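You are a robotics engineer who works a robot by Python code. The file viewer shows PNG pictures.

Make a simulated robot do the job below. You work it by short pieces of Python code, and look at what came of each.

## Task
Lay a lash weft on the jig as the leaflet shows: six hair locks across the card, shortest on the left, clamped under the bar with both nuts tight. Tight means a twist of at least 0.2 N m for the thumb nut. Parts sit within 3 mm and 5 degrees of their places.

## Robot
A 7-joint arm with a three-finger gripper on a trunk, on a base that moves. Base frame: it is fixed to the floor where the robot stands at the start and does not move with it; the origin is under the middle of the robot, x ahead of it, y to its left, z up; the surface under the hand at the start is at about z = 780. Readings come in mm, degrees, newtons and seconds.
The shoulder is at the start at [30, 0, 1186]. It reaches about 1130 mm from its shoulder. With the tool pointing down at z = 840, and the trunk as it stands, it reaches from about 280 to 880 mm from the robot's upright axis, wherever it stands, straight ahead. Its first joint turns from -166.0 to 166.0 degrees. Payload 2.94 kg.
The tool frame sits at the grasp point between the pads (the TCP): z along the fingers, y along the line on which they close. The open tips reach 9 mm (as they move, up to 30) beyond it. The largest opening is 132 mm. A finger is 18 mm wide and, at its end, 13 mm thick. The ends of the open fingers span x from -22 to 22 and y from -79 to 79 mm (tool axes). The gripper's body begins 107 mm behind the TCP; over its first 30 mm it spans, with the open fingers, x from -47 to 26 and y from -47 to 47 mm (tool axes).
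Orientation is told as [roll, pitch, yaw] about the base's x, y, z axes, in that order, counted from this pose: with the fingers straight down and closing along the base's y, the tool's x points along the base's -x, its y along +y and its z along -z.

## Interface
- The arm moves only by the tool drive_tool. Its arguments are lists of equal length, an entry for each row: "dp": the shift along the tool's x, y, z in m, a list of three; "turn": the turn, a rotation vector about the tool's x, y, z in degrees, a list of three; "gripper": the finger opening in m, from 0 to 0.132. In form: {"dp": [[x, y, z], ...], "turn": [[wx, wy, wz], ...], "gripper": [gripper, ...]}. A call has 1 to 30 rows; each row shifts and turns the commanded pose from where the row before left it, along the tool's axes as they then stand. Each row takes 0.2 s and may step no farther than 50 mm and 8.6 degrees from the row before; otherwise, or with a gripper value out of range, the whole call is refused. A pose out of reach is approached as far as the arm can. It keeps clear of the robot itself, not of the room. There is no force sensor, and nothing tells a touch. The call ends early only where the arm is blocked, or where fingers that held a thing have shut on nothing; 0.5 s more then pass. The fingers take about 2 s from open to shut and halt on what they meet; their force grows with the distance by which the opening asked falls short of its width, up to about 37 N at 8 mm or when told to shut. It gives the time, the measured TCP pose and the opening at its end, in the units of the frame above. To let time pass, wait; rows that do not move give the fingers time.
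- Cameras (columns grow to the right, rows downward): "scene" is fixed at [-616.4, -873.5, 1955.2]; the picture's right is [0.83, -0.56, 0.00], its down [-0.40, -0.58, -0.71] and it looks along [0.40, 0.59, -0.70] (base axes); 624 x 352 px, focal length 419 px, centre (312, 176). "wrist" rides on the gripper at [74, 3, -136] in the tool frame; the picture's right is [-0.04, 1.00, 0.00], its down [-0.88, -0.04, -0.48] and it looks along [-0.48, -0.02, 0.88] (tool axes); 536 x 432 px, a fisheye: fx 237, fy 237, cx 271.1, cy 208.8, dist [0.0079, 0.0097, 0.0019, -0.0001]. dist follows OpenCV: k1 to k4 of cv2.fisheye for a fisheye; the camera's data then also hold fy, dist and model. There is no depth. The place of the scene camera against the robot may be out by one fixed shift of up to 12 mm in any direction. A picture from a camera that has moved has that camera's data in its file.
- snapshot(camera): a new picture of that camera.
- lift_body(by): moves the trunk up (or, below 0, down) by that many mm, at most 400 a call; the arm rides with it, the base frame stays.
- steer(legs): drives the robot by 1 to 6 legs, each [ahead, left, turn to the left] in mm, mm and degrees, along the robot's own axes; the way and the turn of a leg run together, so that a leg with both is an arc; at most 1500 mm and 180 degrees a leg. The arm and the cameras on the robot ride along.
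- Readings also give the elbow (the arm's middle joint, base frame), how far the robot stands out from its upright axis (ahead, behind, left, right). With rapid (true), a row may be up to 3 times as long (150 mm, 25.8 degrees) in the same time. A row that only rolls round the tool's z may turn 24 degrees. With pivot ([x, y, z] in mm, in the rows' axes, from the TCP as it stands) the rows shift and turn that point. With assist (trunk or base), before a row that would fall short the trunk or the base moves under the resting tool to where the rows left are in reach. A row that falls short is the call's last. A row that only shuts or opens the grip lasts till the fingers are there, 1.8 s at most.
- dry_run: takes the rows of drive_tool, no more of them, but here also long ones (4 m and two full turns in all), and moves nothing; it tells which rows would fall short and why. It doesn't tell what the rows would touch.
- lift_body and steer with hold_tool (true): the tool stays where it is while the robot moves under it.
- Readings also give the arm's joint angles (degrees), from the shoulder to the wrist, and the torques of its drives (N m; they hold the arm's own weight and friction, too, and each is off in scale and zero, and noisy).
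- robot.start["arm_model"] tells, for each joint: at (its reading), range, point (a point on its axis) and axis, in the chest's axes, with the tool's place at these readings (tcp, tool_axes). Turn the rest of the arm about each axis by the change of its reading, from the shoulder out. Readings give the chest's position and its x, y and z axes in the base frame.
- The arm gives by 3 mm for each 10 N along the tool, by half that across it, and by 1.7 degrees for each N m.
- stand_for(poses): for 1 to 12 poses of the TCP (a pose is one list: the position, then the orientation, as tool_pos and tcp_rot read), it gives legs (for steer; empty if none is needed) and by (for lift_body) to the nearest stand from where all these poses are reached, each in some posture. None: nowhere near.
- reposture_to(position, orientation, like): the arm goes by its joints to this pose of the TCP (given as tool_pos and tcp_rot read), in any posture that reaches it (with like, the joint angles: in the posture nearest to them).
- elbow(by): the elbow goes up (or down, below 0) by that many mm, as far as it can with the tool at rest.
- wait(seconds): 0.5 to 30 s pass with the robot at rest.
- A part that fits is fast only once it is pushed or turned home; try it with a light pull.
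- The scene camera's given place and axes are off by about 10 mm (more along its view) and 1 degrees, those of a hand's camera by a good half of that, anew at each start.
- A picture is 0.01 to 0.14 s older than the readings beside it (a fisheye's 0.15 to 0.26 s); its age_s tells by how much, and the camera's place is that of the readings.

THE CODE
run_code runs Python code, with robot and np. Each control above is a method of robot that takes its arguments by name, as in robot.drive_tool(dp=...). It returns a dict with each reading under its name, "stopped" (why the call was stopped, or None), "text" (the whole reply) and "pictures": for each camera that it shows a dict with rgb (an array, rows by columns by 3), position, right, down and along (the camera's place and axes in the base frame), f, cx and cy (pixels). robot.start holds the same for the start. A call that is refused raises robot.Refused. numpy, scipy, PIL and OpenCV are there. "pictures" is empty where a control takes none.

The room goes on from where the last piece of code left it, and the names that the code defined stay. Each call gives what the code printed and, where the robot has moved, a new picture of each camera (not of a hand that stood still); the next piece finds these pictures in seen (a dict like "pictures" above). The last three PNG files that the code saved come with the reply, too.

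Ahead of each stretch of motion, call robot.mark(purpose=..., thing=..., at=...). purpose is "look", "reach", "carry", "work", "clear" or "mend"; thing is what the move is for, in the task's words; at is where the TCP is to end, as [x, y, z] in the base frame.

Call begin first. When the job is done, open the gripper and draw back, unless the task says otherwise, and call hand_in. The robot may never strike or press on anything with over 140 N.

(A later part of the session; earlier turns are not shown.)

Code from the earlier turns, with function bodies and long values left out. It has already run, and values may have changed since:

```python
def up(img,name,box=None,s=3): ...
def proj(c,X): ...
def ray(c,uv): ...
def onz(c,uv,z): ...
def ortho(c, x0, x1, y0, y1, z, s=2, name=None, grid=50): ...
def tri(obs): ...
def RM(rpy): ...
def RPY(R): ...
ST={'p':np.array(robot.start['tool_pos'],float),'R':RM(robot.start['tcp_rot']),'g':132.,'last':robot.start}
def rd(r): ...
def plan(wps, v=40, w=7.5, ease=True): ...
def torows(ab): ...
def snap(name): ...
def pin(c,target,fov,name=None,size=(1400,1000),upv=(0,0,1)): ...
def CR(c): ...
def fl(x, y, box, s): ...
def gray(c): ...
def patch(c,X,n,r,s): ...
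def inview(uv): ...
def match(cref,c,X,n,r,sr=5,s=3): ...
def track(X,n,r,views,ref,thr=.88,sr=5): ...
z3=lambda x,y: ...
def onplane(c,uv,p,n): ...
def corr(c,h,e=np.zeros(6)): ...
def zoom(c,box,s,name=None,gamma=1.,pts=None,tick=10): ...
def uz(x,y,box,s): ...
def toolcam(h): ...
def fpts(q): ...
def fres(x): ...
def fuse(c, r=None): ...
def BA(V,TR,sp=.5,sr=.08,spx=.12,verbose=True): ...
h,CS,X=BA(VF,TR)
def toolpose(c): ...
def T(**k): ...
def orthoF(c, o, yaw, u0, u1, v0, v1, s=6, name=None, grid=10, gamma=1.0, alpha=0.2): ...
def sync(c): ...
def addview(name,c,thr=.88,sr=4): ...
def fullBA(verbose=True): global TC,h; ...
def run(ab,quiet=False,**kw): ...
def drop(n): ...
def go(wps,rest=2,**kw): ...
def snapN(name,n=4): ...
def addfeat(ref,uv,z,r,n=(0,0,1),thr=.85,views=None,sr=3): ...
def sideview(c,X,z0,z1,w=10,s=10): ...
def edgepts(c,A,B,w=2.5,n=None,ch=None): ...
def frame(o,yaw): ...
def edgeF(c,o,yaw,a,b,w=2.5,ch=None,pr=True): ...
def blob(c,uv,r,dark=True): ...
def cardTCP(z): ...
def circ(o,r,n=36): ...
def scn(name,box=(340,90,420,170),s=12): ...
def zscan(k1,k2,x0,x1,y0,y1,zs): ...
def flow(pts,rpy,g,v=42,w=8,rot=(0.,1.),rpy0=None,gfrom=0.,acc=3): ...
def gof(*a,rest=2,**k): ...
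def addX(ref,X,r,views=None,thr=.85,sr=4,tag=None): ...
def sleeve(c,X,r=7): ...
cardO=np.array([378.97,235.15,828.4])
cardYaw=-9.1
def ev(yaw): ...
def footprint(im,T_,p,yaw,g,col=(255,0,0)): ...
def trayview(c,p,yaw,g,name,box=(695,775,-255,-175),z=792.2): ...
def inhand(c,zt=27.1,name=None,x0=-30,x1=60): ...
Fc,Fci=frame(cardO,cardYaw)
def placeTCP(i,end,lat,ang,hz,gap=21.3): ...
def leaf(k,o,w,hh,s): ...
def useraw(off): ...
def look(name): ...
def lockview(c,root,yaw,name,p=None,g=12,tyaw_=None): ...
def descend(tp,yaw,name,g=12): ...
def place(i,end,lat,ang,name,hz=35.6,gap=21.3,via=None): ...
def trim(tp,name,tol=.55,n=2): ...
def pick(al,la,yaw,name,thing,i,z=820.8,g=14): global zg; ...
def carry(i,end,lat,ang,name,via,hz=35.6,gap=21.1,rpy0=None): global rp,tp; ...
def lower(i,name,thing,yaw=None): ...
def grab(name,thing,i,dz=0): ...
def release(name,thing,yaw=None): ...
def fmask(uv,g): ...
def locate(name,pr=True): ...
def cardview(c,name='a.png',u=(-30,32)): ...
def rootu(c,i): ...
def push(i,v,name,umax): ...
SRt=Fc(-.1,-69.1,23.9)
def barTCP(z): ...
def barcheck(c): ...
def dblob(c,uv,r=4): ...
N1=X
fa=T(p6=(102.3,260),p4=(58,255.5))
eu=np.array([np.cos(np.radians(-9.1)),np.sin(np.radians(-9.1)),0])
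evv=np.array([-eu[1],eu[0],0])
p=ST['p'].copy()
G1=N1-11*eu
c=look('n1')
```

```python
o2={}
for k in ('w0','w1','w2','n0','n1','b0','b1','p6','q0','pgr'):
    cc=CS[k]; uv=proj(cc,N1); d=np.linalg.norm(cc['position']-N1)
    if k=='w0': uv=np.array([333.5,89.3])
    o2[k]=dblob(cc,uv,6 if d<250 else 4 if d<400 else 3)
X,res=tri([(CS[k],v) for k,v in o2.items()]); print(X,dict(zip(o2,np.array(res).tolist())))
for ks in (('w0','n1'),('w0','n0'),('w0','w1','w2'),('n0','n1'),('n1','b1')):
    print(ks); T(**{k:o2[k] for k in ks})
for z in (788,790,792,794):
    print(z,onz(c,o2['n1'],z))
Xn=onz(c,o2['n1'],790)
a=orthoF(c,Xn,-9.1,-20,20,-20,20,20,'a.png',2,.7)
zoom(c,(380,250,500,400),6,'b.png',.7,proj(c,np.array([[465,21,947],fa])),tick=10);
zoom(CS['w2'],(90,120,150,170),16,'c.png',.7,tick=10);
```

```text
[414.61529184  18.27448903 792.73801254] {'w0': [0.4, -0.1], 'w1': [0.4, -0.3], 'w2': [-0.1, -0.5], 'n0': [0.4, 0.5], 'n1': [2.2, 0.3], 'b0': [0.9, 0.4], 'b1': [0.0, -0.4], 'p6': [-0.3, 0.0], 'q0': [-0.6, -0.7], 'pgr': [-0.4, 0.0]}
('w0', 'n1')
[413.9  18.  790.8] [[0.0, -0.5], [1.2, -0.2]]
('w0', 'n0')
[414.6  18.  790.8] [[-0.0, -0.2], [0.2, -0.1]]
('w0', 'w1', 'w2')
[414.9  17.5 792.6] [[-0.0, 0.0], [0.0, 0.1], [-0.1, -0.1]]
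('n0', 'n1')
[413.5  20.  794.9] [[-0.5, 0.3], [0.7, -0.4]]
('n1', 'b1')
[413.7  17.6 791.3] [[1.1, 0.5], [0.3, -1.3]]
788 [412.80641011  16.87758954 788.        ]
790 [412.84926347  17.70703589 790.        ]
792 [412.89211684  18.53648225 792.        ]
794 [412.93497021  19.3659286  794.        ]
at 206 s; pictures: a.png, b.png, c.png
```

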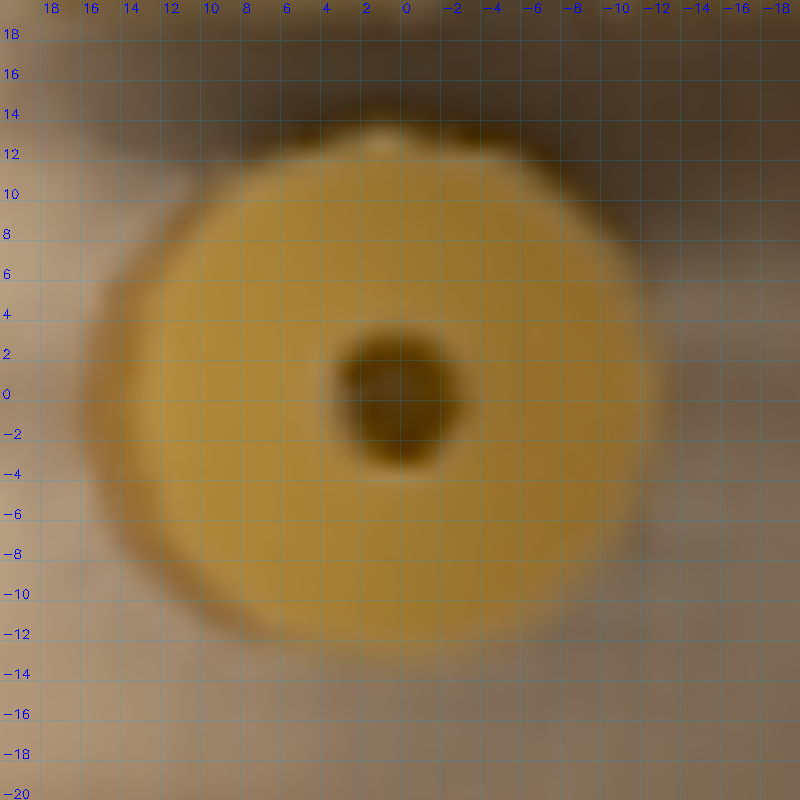

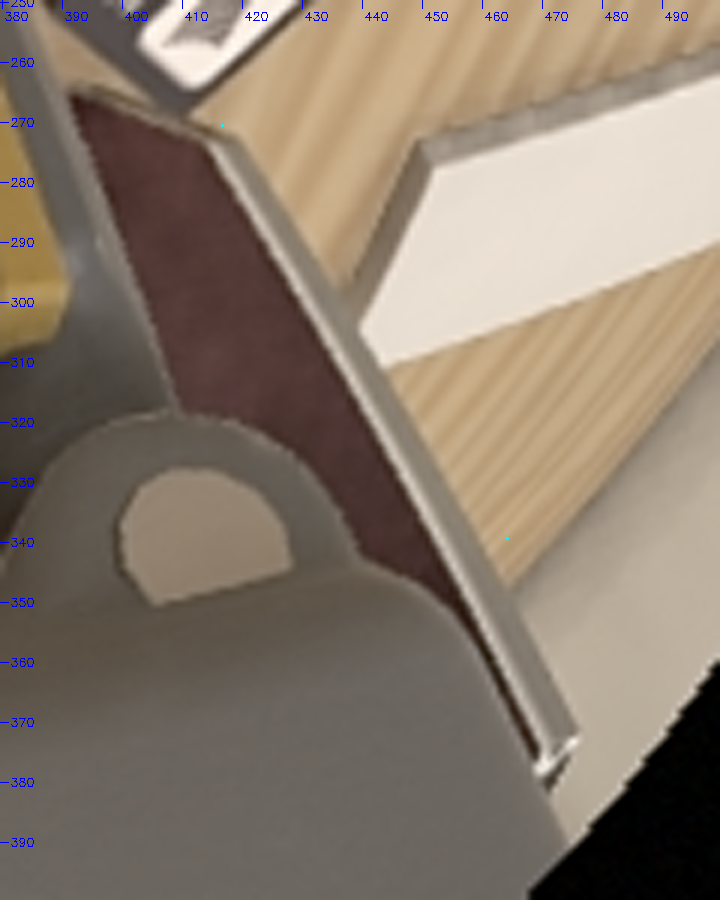

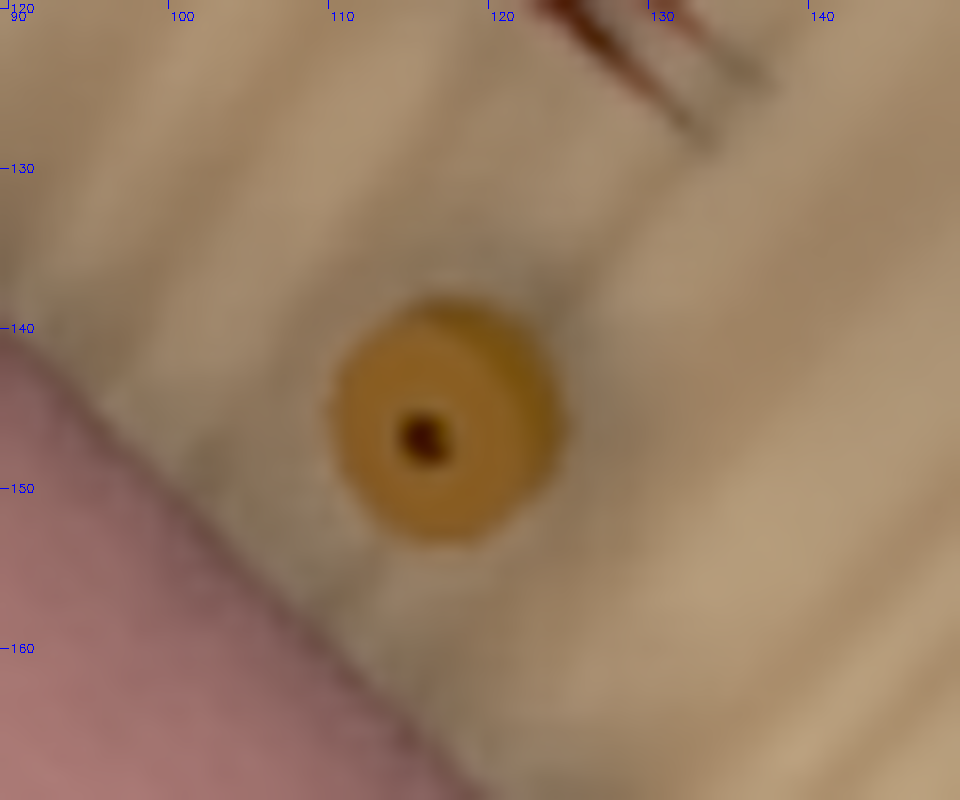

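```python
F=T(n1=(470,377.5),w0=(367,132.5),p6=(75,298)); print('flap in tool',ST['Rm'].T@(F-ST['p']))
F2=T(n1=(413.5,274),p6=(102.3,260),p4=(58,255.5)); print('flap in tool',ST['Rm'].T@(F2-ST['p']))
print('tweezer tip'); T(b1=(144.5,87.8),p6=(170.6,162),w0=(354.3,98.5),q0=(174,275.5))
print('tweezer end'); T(n0=(190.5,179.5),p6=(145,53),w0=(362.7,29.5),q0=(140,182.7))
print('box bottom front'); T(p6=(98.5,102.5),q0=(97.5,213.5),n0=(230.5,235.5),w2=(77,127))
# leaflet picture of the nut
best=None
for k,cc in CS.items():
    if k.startswith('l') or k.startswith('w'): print(k,cc['position'].round(0),cc['along'].round(2),end='; ')
zoom(CS['q0'],(125,255,160,290),24,'a.png',.8,tick=10);
```

```text
[463.9  17.3 957.5] [[0.9, -5.5], [0.2, 0.1], [-2.1, 0.5]]
flap in tool [   4.41282708   61.35831692 -117.85586925]
[466.1  12.7 906.2] [[0.9, -0.6], [-0.8, 0.1], [0.3, -0.4]]
flap in tool [  0.38495424  64.16517829 -66.52101446]
tweezer tip
[428.7  60.4 782.6] [[0.5, 0.5], [0.2, 0.8], [0.1, -0.6], [-0.3, -0.2]]
tweezer end
[295.9  77.7 783. ] [[1.0, 0.7], [0.1, 0.0], [0.6, 0.1], [-0.2, -1.0]]
box bottom front
[319.9  -8.2 780.5] [[-0.1, 0.1], [0.5, -0.2], [1.2, 1.0], [-0.3, -0.9]]
w0 [ 418.  -92. 1220.] [ 0.48 -0.02 -0.88]; w1 [ 484.  155. 1161.] [ 0.68 -0.1  -0.73]; w2 [ 526.  266. 1115.] [ 0.4  -0.42 -0.81]; w3 [ 581.  336. 1061.] [ 0.04 -0.48 -0.88]; w4 [583. 332. 971.] [ 0.04 -0.47 -0.88]; w5 [660. 347. 966.] [-0.01 -0.47 -0.88]; w7 [674. 353. 951.] [-0.   -0.48 -0.88]; w8 [ 430.  299. 1038.] [-0.09 -0.46 -0.88]; w9 [ 431.  301. 1022.] [-0.1  -0.47 -0.88]; w13 [ 429.  301. 1008.] [-0.09 -0.47 -0.88]; l0 [ 656. -261. 1028.] [ 0.21  0.44 -0.87]; l1 [ 724. -276.  968.] [ 0.07  0.47 -0.88]; l3 [ 724. -277.  961.] [ 0.06  0.47 -0.88]; l8 [ 723. -273.  973.] [ 0.06  0.47 -0.88]; l9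 [ 719. -167.  969.] [-0.08 -0.47 -0.88]; l10 [ 715. -170.  953.] [-0.08 -0.47 -0.88]; whiteg [ 714. -169.  952.] [-0.08 -0.47 -0.88]; whiteh [ 713. -168.  976.] [-0.08 -0.47 -0.88]; l11 [ 721. -216.  966.] [-0.46 -0.1  -0.88]; l12 [ 724. -199.  968.] [-0.47  0.08 -0.88]; l13 [ 766. -272.  966.] [-0.    0.48 -0.88]; l14 [ 767. -273.  964.] [-0.01  0.48 -0.88]; l15 [ 790. -263.  966.] [ 0.13  0.46 -0.88]; l16 [ 787. -265.  960.] [ 0.13  0.46 -0.88];
at 206 s; pictures: a.png
```

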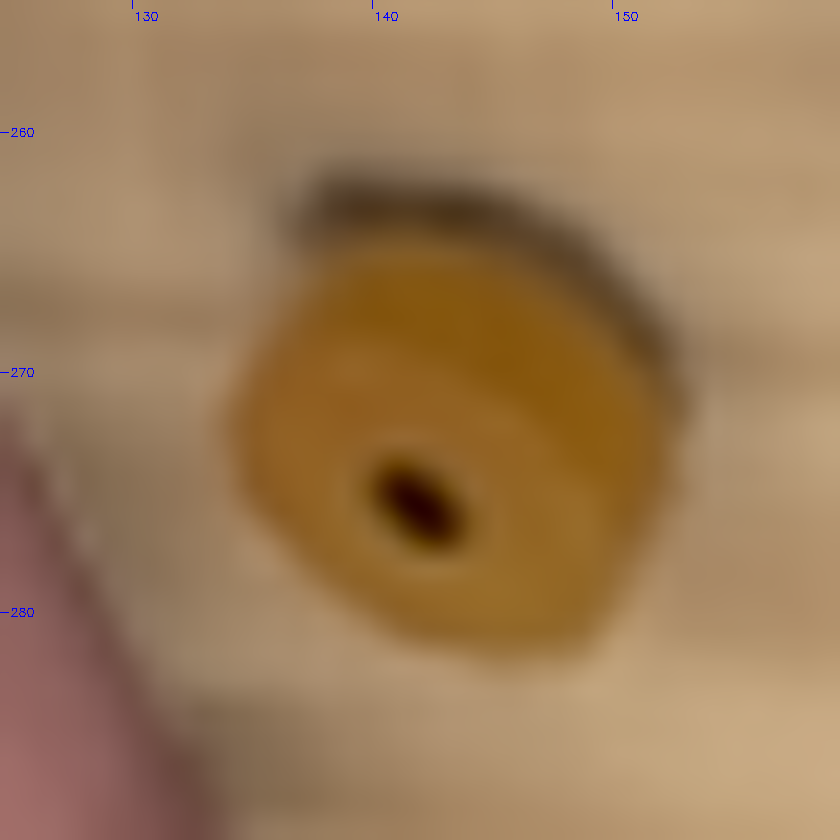

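```python
N1=np.array([413.1,18.0,791.])
G1=np.r_[(N1-7*eu)[:2],813.3]
gof([G1],[0,0,-99],50,v=10,rest=3)
c=look('n2')
uv=dblob(c,proj(c,N1),7); o2['n2']=uv
for ks in (('w0','n2'),('n1','n2'),('n0','n2'),('n2','b1')):
    print(ks); T(**{k:o2[k] for k in ks})
for z in (789,791,793): print(z,(ST['Rm'].T@(onz(c,uv,z)-ST['p'])).round(1))
zoom(c,(200,120,360,280),6,'b.png',.8,proj(c,circ(N1,12.5,24)),tick=20);
orthoF(c,onz(c,uv,791),-9.1,-20,20,-20,20,20,'a.png',2,.7);
```

```text
t 207.3 cmd [406.2  19.1 813.3] [  0.   0. -99.] raw [407.3  18.8 807.1] [  0.   0. -99.] | meas [405.5, 17.0, 810.8] [0.1, -0.2, -99.1] open 49.9 
  q [-2.6, 9.8, 52.1, 107.4, -1.1, 10.4, 102.8] tau [-0.22, -19.7, -19.01, -3.93, -0.05, 0.04, 0.01] chest [4.2, 1.2, 1189.4]
n2 7 pts 48 edge; e [ 0.36  2.71  2.13 -0.   -0.   -0.12] med 0.15 0.08
  est [405.78  19.56 813.  ] [  0.12  -0.23 -99.21] est-cmd [-0.41  0.46 -0.3 ] est-raw [-1.51  0.74  5.87]
('w0', 'n2')
[413.8  18.1 790.7] [[0.0, -0.6], [1.5, -0.2]]
('n1', 'n2')
[412.8  17.7 789.8] [[-0.1, -0.0], [0.1, 0.0]]
('n0', 'n2')
[413.5  23.  800.3] [[-0.3, 0.4], [0.5, -0.6]]
('n2', 'b1')
[413.6  17.6 791.2] [[1.4, 0.7], [0.4, -1.4]]
789 [-1.   7.1 24. ]
791 [-0.1  7.  22. ]
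793 [ 0.9  7.  20. ]
at 207 s; pictures: scene, wrist, b.png, a.png
```

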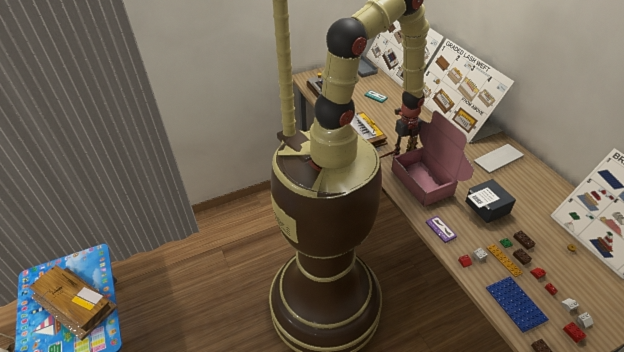

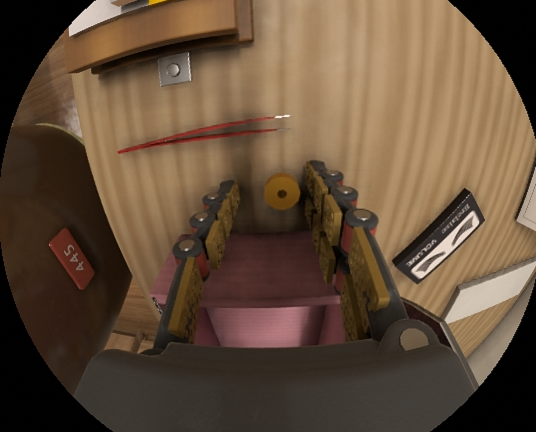

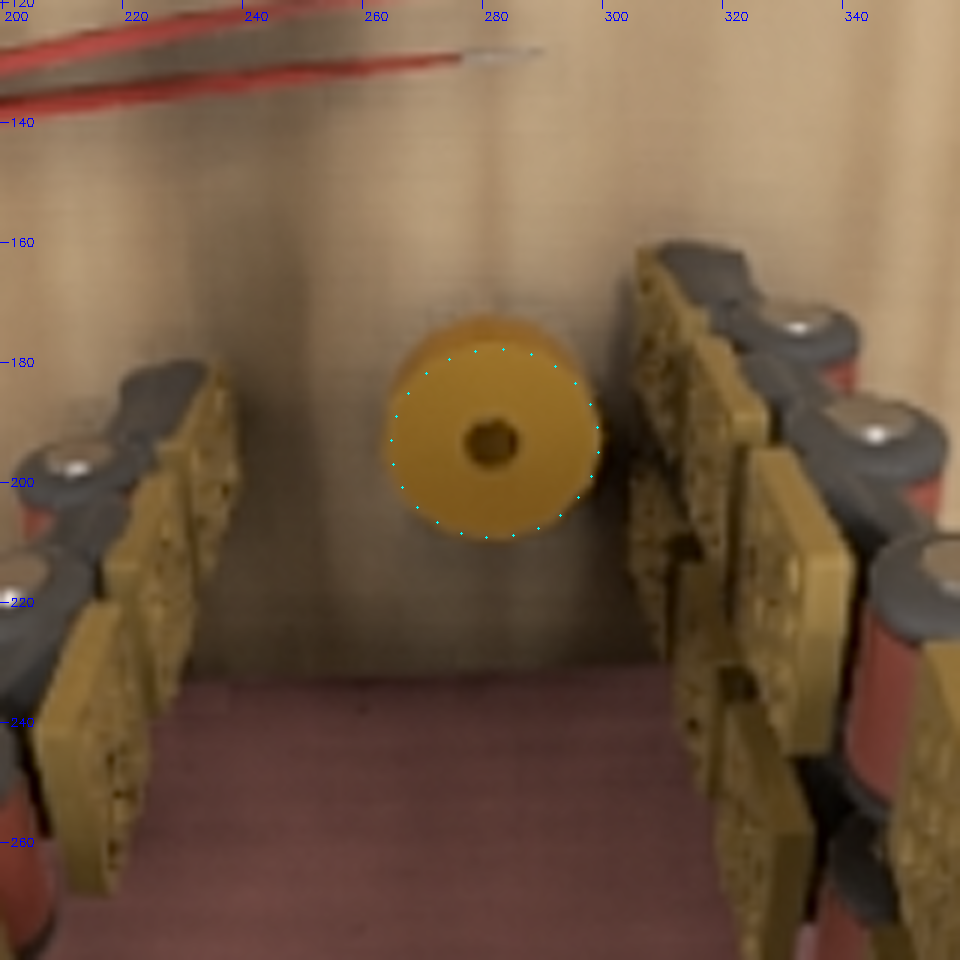

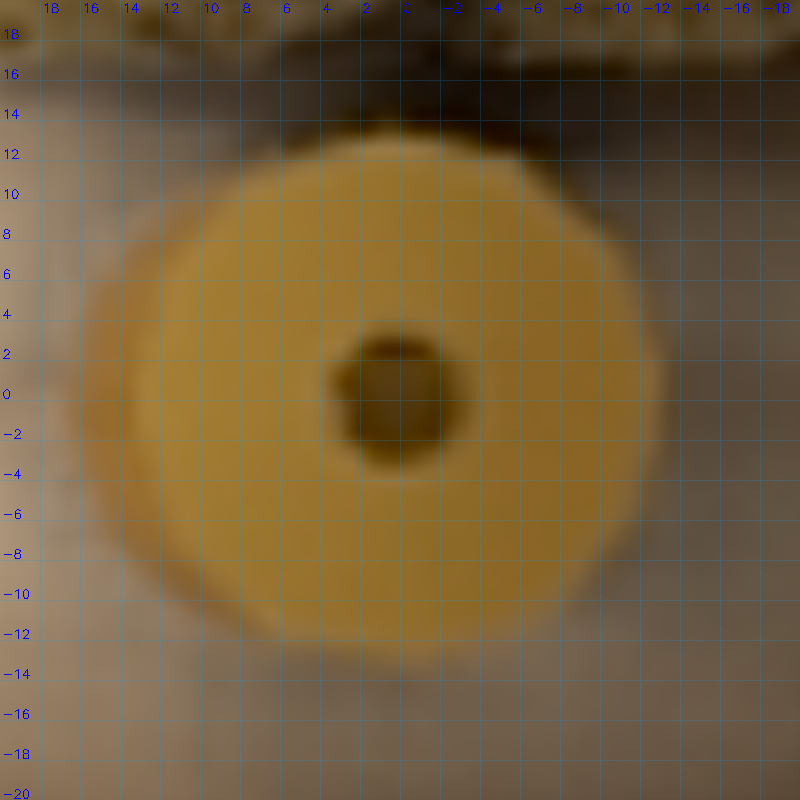

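```python
go([(ST['p']+1.5*eu+[0,0,-0.6],None,40)],rest=0,quiet=True)
go([(ST['p'],None,16)],rest=2)
c=look('n3')
uv=dblob(c,proj(c,np.r_[ST['p'][:2],790.5]),7); print(uv)
for z in (789,791,793): print(z,(ST['Rm'].T@(onz(c,uv,z)-ST['p'])).round(1))
zoom(c,(220,140,330,250),9,'b.png',.8,tick=20);
orthoF(c,onz(c,uv,790.5),-9.1,-20,20,-20,20,20,'a.png',2,.7);
```

```text
t 209.7 cmd [407.3  19.3 812.4] [  0.   0. -99.] raw [408.8  18.6 806.5] [  0.   0. -99.] | meas [407.8, 16.3, 810.7] [0.1, 0.0, -99.1] open 24.0 
  q [-2.3, 10.0, 52.0, 107.3, 0.2, 10.4, 101.2] tau [-0.18, -18.84, -19.49, -4.41, 0.03, 0.21, -0.04] chest [4.2, 1.2, 1189.4]
n3 7 pts 47 edge; e [-1.18  2.63  1.68  0.01  0.02 -0.11] med 0.13 0.09
  est [406.53  18.88 812.17] [  0.08   0.01 -99.24] est-cmd [-0.73 -0.45 -0.23] est-raw [-2.24  0.29  5.64]
[271.71727102 194.55587614]
789 [-1.1 -0.  23.2]
791 [-0.1 -0.  21.2]
793 [ 0.8  0.  19.2]
at 210 s; pictures: scene, wrist, b.png, a.png
```

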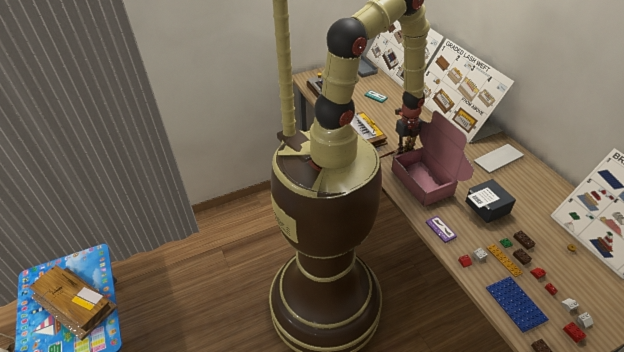

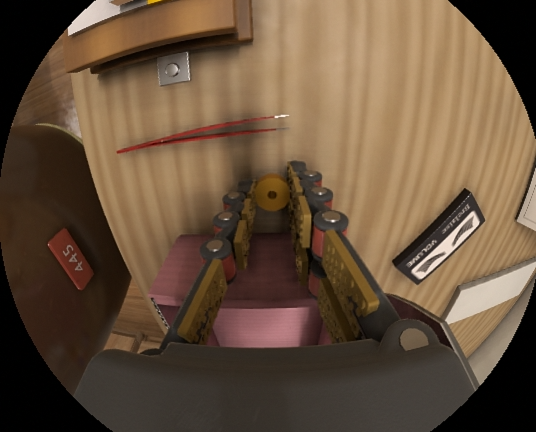

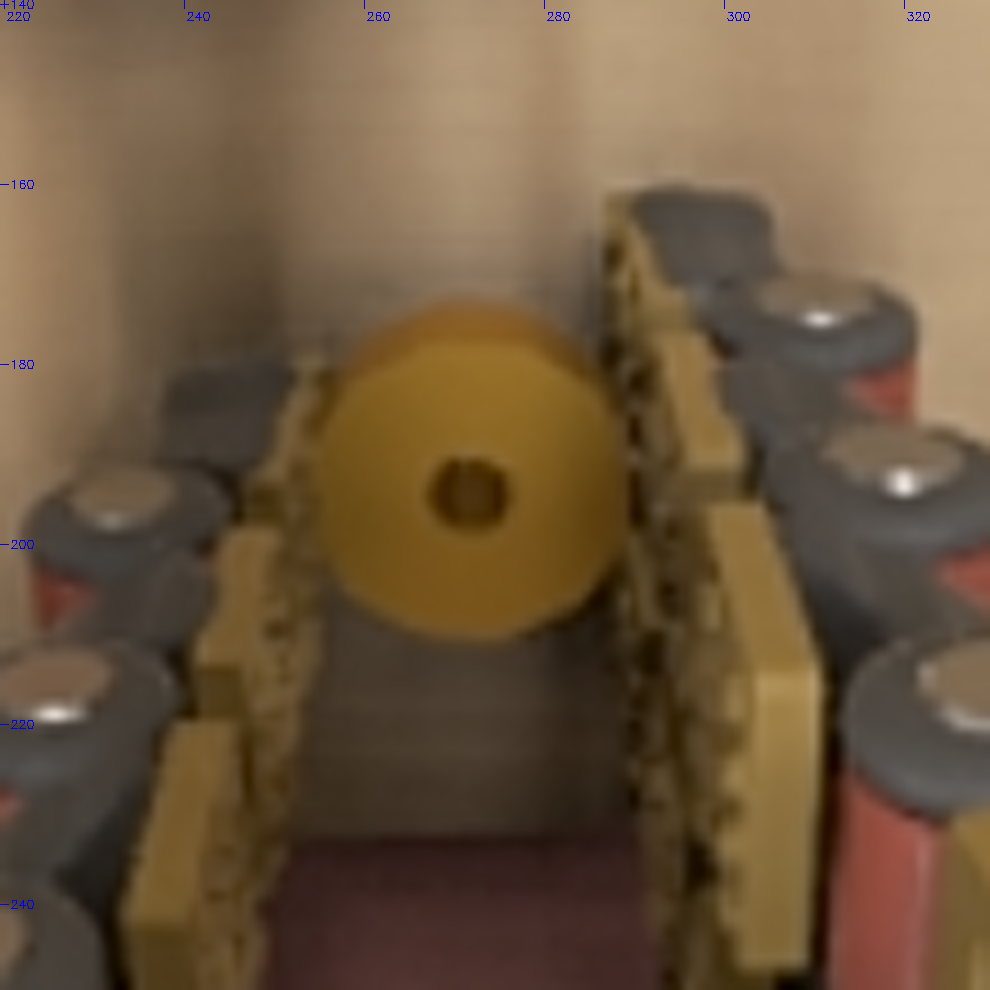

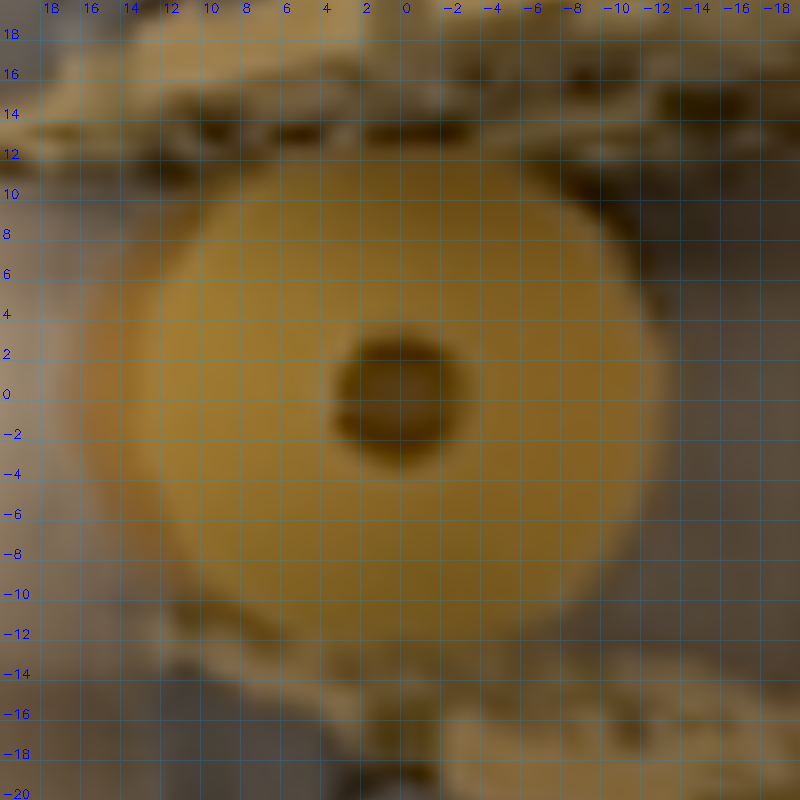

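```python
NUV=uv.copy()
robot.mark(purpose='carry',thing='thumb nut',at=[float(SRt[0]),float(SRt[1]),884])
useraw((-1,0,5)); p=ST['p'].copy()
ab=flow([p+[0,0,45]-3*eu,p+[0,0,100]-12*eu+45*evv,np.r_[SRt[:2]+[-1,1.5],926]],[0,0,183],16,v=26,w=20,rot=(.33,1.))
print(len(ab))
print(robot.dry_run(**torows(ab))['text'])
try:
    r=run(ab+[ab[-1]]*3)
    c=look('n4')
    zoom(c,(220,120,330,230),9,'b.png',.9,proj(c,circ(SRt,2.1,12)),tick=20);
except robot.Refused as e: print('refused',e)
```

```text
24
every row is in reach
refused row 9 steps farther than a row can; nothing moved
at 210 s; pictures: scene, wrist
```

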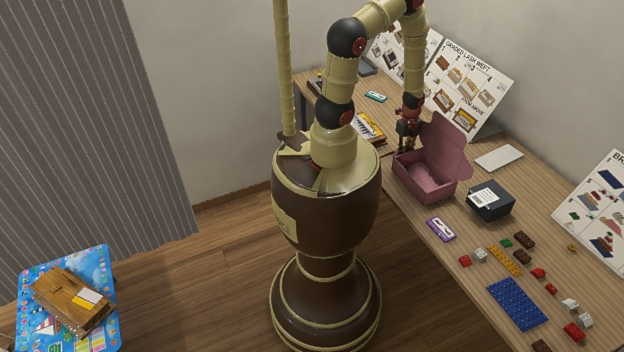

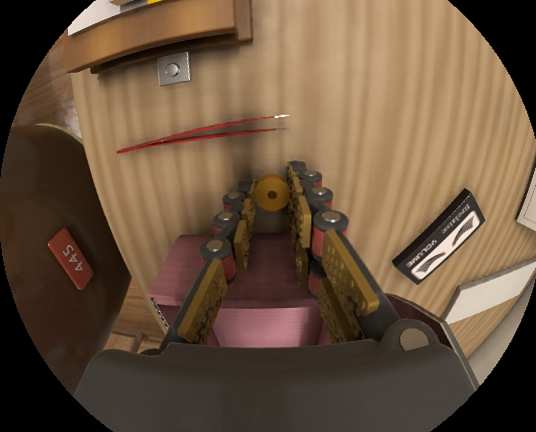

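```python
r=run(ab+[ab[-1]]*4,rapid=True)
c=look('n4')
zoom(c,(220,120,330,230),9,'b.png',.9,proj(c,circ(SRt,2.1,12)),tick=20);
```

```text
t 215.4 cmd [366.9 168.4 926. ] [   0.    0. -177.] raw [367.9 168.4 921. ] [   0.    0. -177.] | meas [367.8, 167.7, 923.4] [-0.3, 0.2, -177.3] open 24.0 
  q [-26.3, -2.4, 43.1, 115.8, 0.3, 23.0, -156.7] tau [-0.58, -15.85, -20.02, -7.39, -0.09, 0.26, 0.04] chest [4.4, 2.3, 1188.3]
n4 2 pts 165 edge; e [-0.55  0.18 -0.37 -0.03  0.02  0.01] med 0.55 0.16
  est [367.   167.8  922.77] [  -0.24    0.27 -177.22] est-cmd [ 0.06 -0.63 -3.23] est-raw [-0.94 -0.63  1.77]
at 215 s; pictures: scene, wrist, b.png
```

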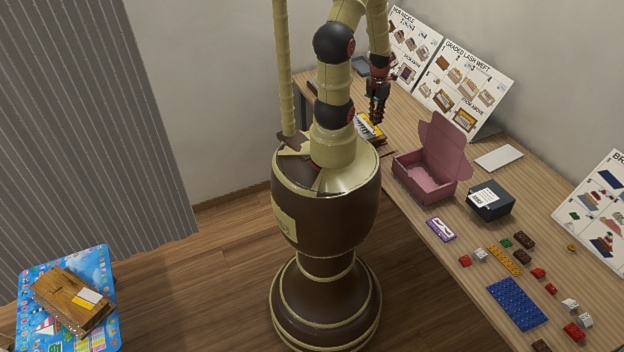

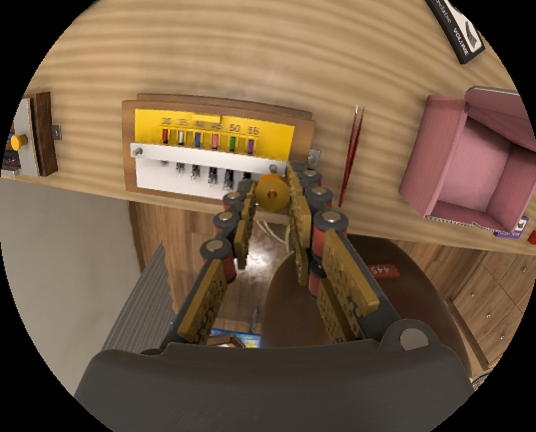

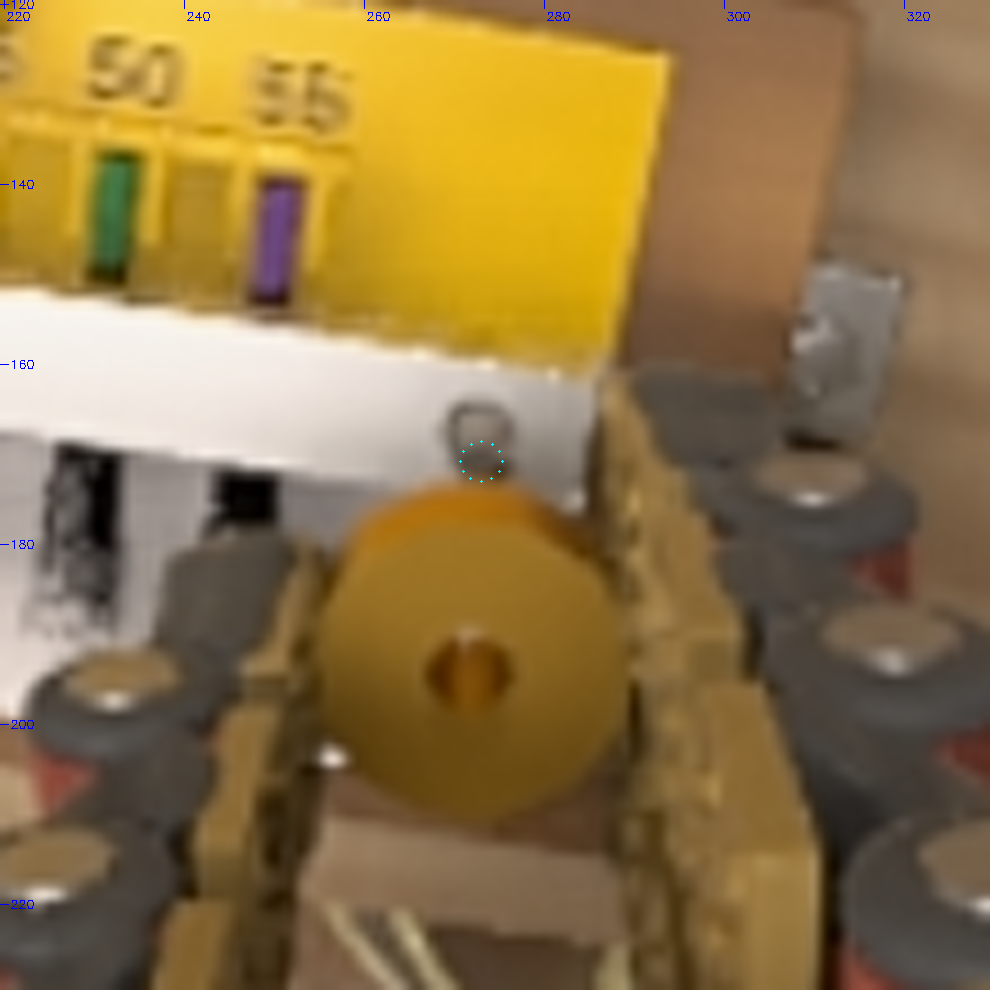

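```python
orthoF(c,cardO+[0,0,3],cardYaw,-52,45,-90,90,8,'a.png',gamma=1,grid=5)
gof([np.r_[SRt[:2],888.5]],[0,0,-177],16,v=12,rest=3)
c=look('n5')
def nutcheck(c,S,name='b.png'):
    R=ST['Rm']; top=ST['p']+R@np.array([0,0,21.3]); bot=ST['p']+R@np.array([0,0,33.])
    print('nut bottom - stud tip',(bot-S).round(2))
    zoom(c,(220,130,330,240),9,name,.9,proj(c,circ(S,2.1,12)),tick=20)
nutcheck(c,SRt)
```

```text
t 217.3 cmd [367.9 166.9 888.5] [   0.    0. -177.] raw [368.9 167.6 886.7] [   0.    0. -177.] | meas [368.7, 164.5, 888.9] [-0.3, 0.3, -177.3] open 24.0 
  q [-26.0, 1.2, 45.7, 113.9, 0.3, 18.7, -157.1] tau [-0.3, -16.93, -19.74, -6.43, 0.0, 0.19, 0.0] chest [4.5, 2.2, 1188.3]
n5 0 pts 179 edge; e [ 0.42  1.5   0.03 -0.02  0.08 -0.01] med None 0.15
  est [368.73 166.61 889.03] [  -0.25    0.19 -177.31] est-cmd [ 0.78 -0.33  0.53] est-raw [-0.16 -0.96  2.31]
nut bottom - stud tip [ 0.89 -0.18  3.73]
at 217 s; pictures: scene, wrist, a.png, b.png
```

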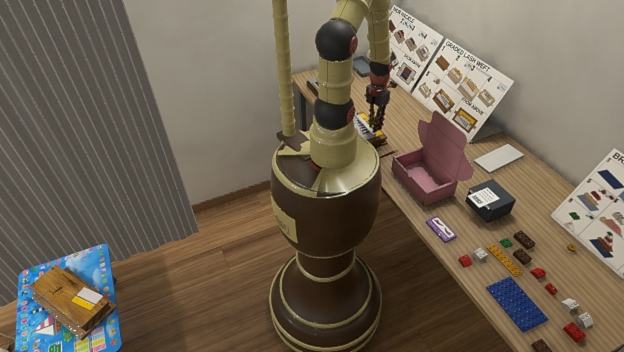

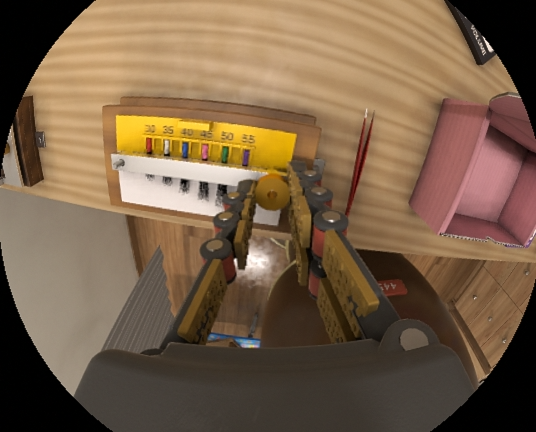

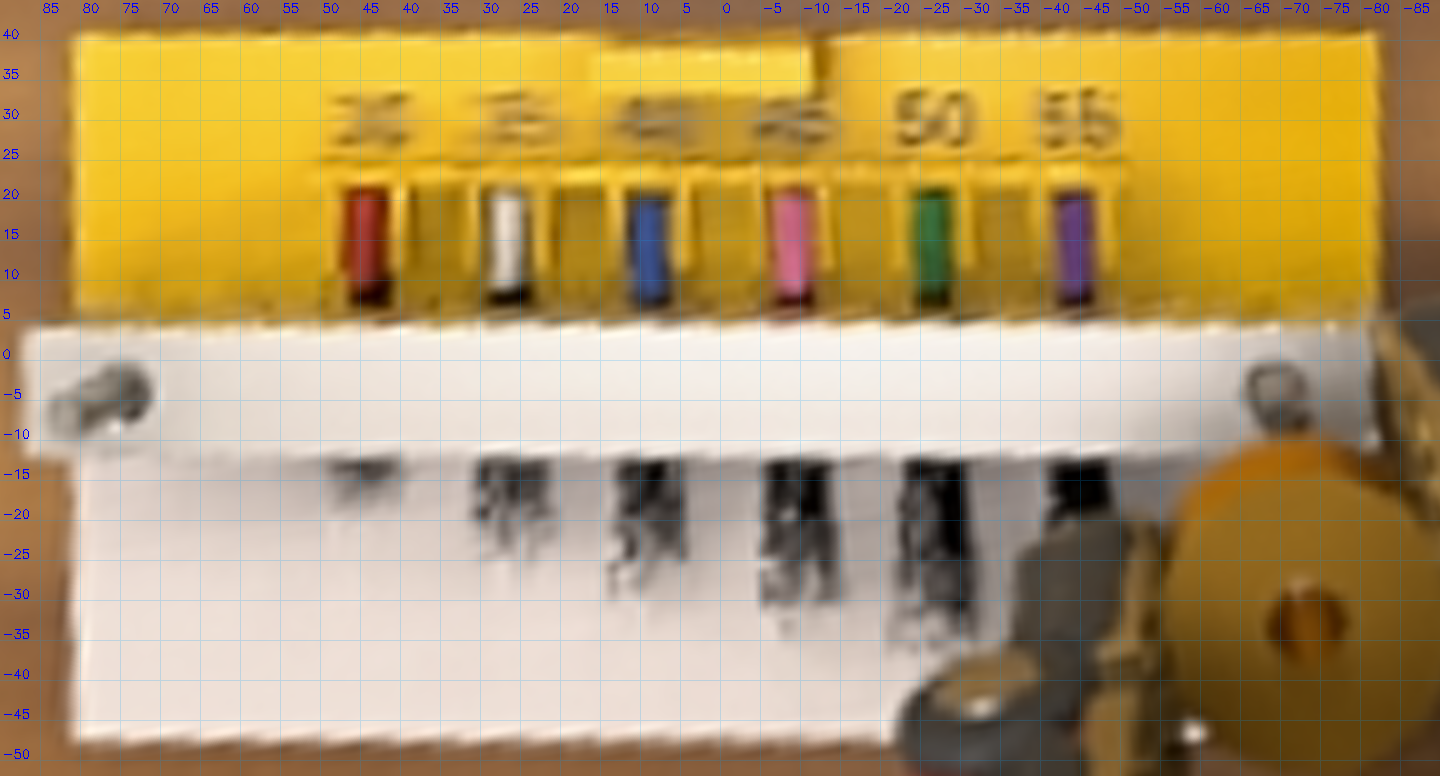

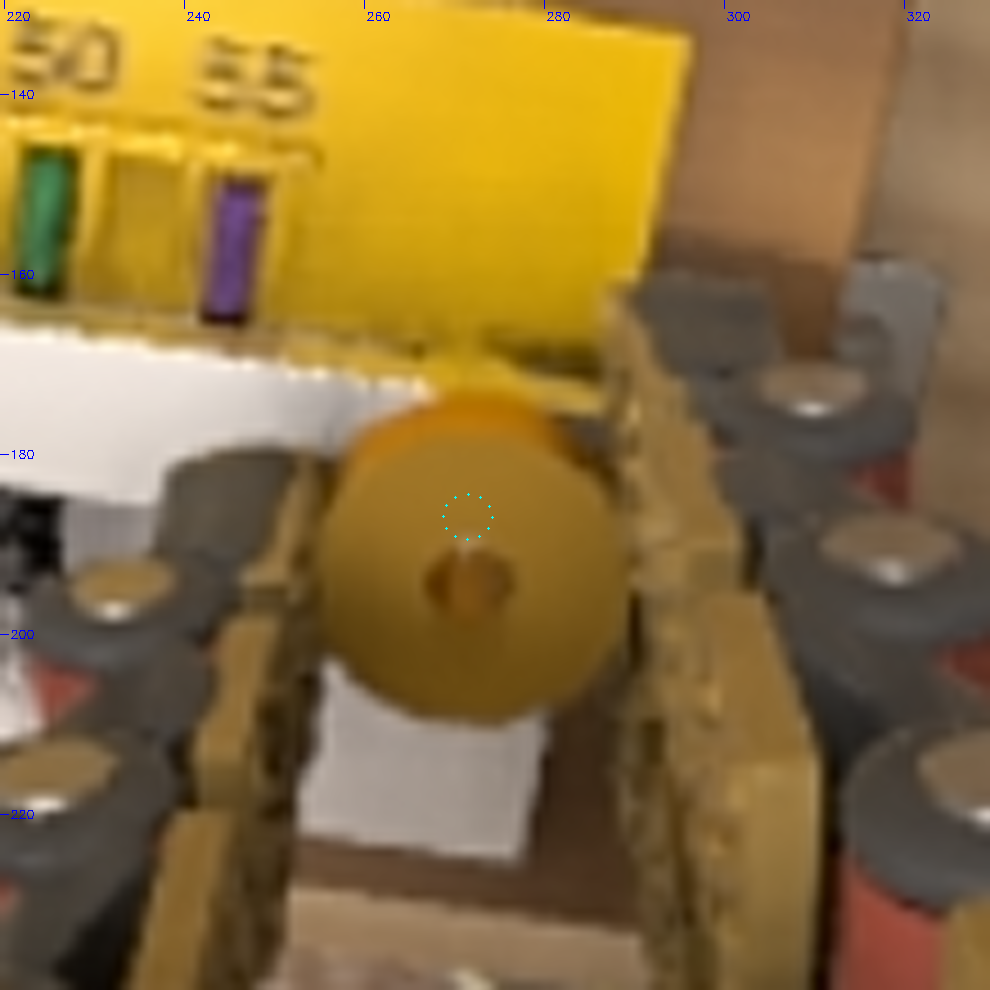

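```python
p=ST['p'].copy()
go([(np.r_[SRt[:2]+[0.1,-0.1],887.5],None,16,2),(np.r_[SRt[:2]+[0.1,-0.1],882.5],None,16,1.7)],rest=3)
c=look('n6'); nutcheck(c,SRt)
d=scn('c.png',(355,105,400,150),20)
```

```text
t 218.8 cmd [368.  166.8 882.5] [   0.    0. -177.] raw [368.2 167.8 880.2] [   0.    0. -177.] | meas [367.5, 166.5, 883.0] [-0.3, 0.2, -177.3] open 24.0 
  q [-26.1, 1.8, 46.2, 113.6, 0.3, 17.8, -157.0] tau [-0.02, -17.62, -19.79, -6.21, 0.02, 0.27, -0.03] chest [4.6, 2.4, 1188.3]
n6 0 pts 179 edge; e [-0.05  0.04 -0.11 -0.03  0.09  0.02] med None 0.16
  est [367.84 166.96 882.62] [  -0.17    0.19 -177.31] est-cmd [-0.2   0.12  0.12] est-raw [-0.36 -0.84  2.43]
nut bottom - stud tip [ 0.    0.12 -2.68]
at 219 s; pictures: scene, wrist, b.png, c.png
```

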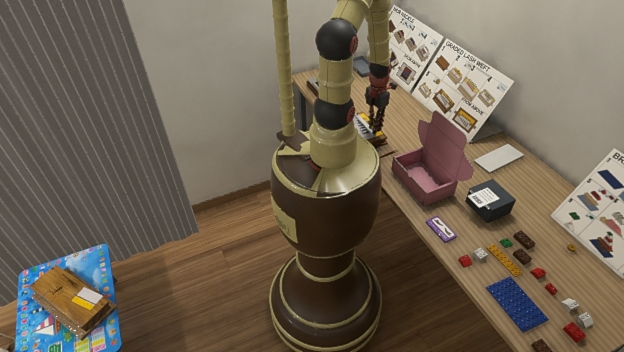

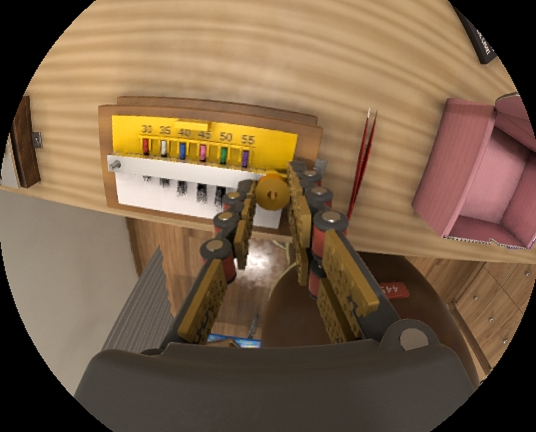

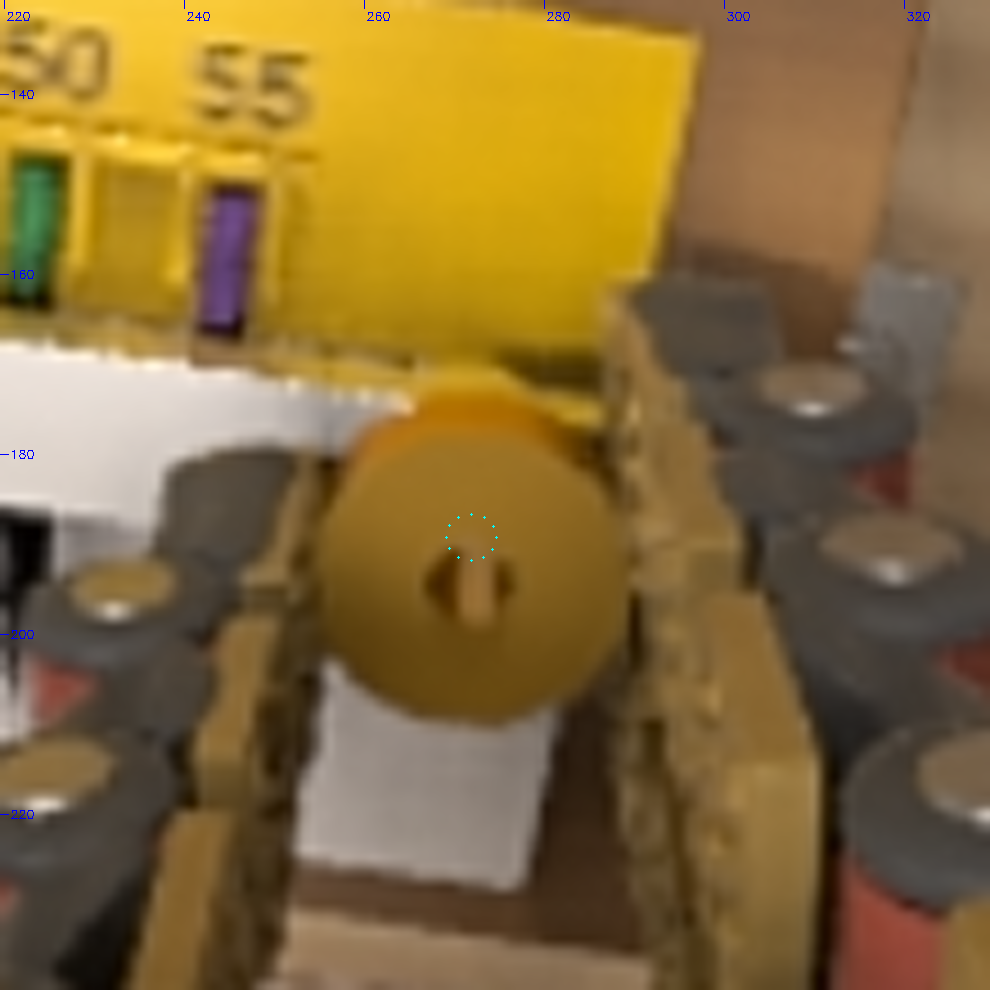

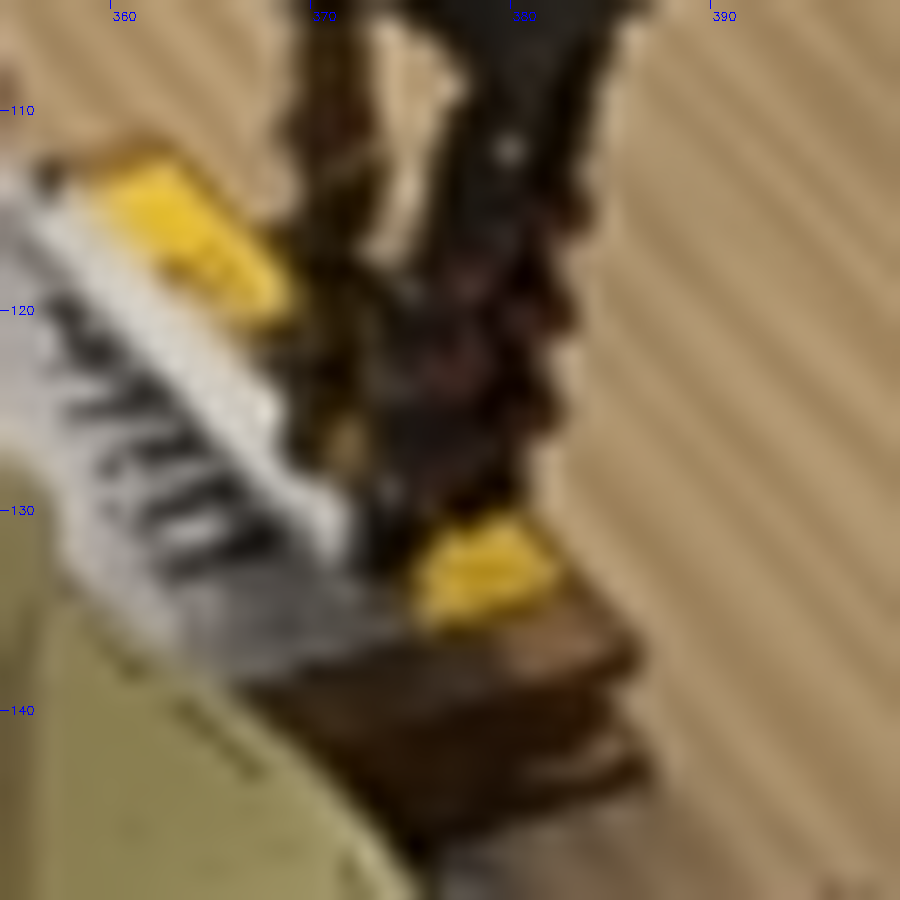

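```python
def taus(n=6):
    t=np.array([robot.snapshot(camera='scene').get('joint torques',[np.nan]*7) for i in range(n)],float); return t
print(robot.snapshot(camera='scene')['text'][:600]); print(taus(4))
go([(np.r_[SRt[:2]+[0.,-0.1],879.5],None,16,1.6)],rest=3)
c=look('n7'); nutcheck(c,SRt)
```

```text
taken
[[nan nan nan nan nan nan nan]
 [nan nan nan nan nan nan nan]
 [nan nan nan nan nan nan nan]
 [nan nan nan nan nan nan nan]]
t 219.9 cmd [367.9 166.8 879.5] [   0.    0. -177.] raw [368.3 167.7 877.1] [   0.    0. -177.] | meas [367.9, 166.0, 882.7] [-0.3, 0.0, -177.3] open 24.0 
  q [-25.8, 2.1, 46.2, 113.3, 0.9, 18.1, -157.8] tau [0.57, -14.95, -18.37, -6.9, -0.2, -0.54, -0.04] chest [3.2, 2.4, 1187.7]
n7 0 pts 183 edge; e [ 0.67  0.39 -0.08 -0.02  0.06  0.01] med None 0.15
  est [368.15 166.54 882.47] [  -0.27    0.01 -177.35] est-cmd [ 0.2  -0.3   2.97] est-raw [-0.16 -1.14  5.39]
nut bottom - stud tip [ 0.2  -0.24 -2.83]
at 220 s; pictures: scene, wrist, b.png
```

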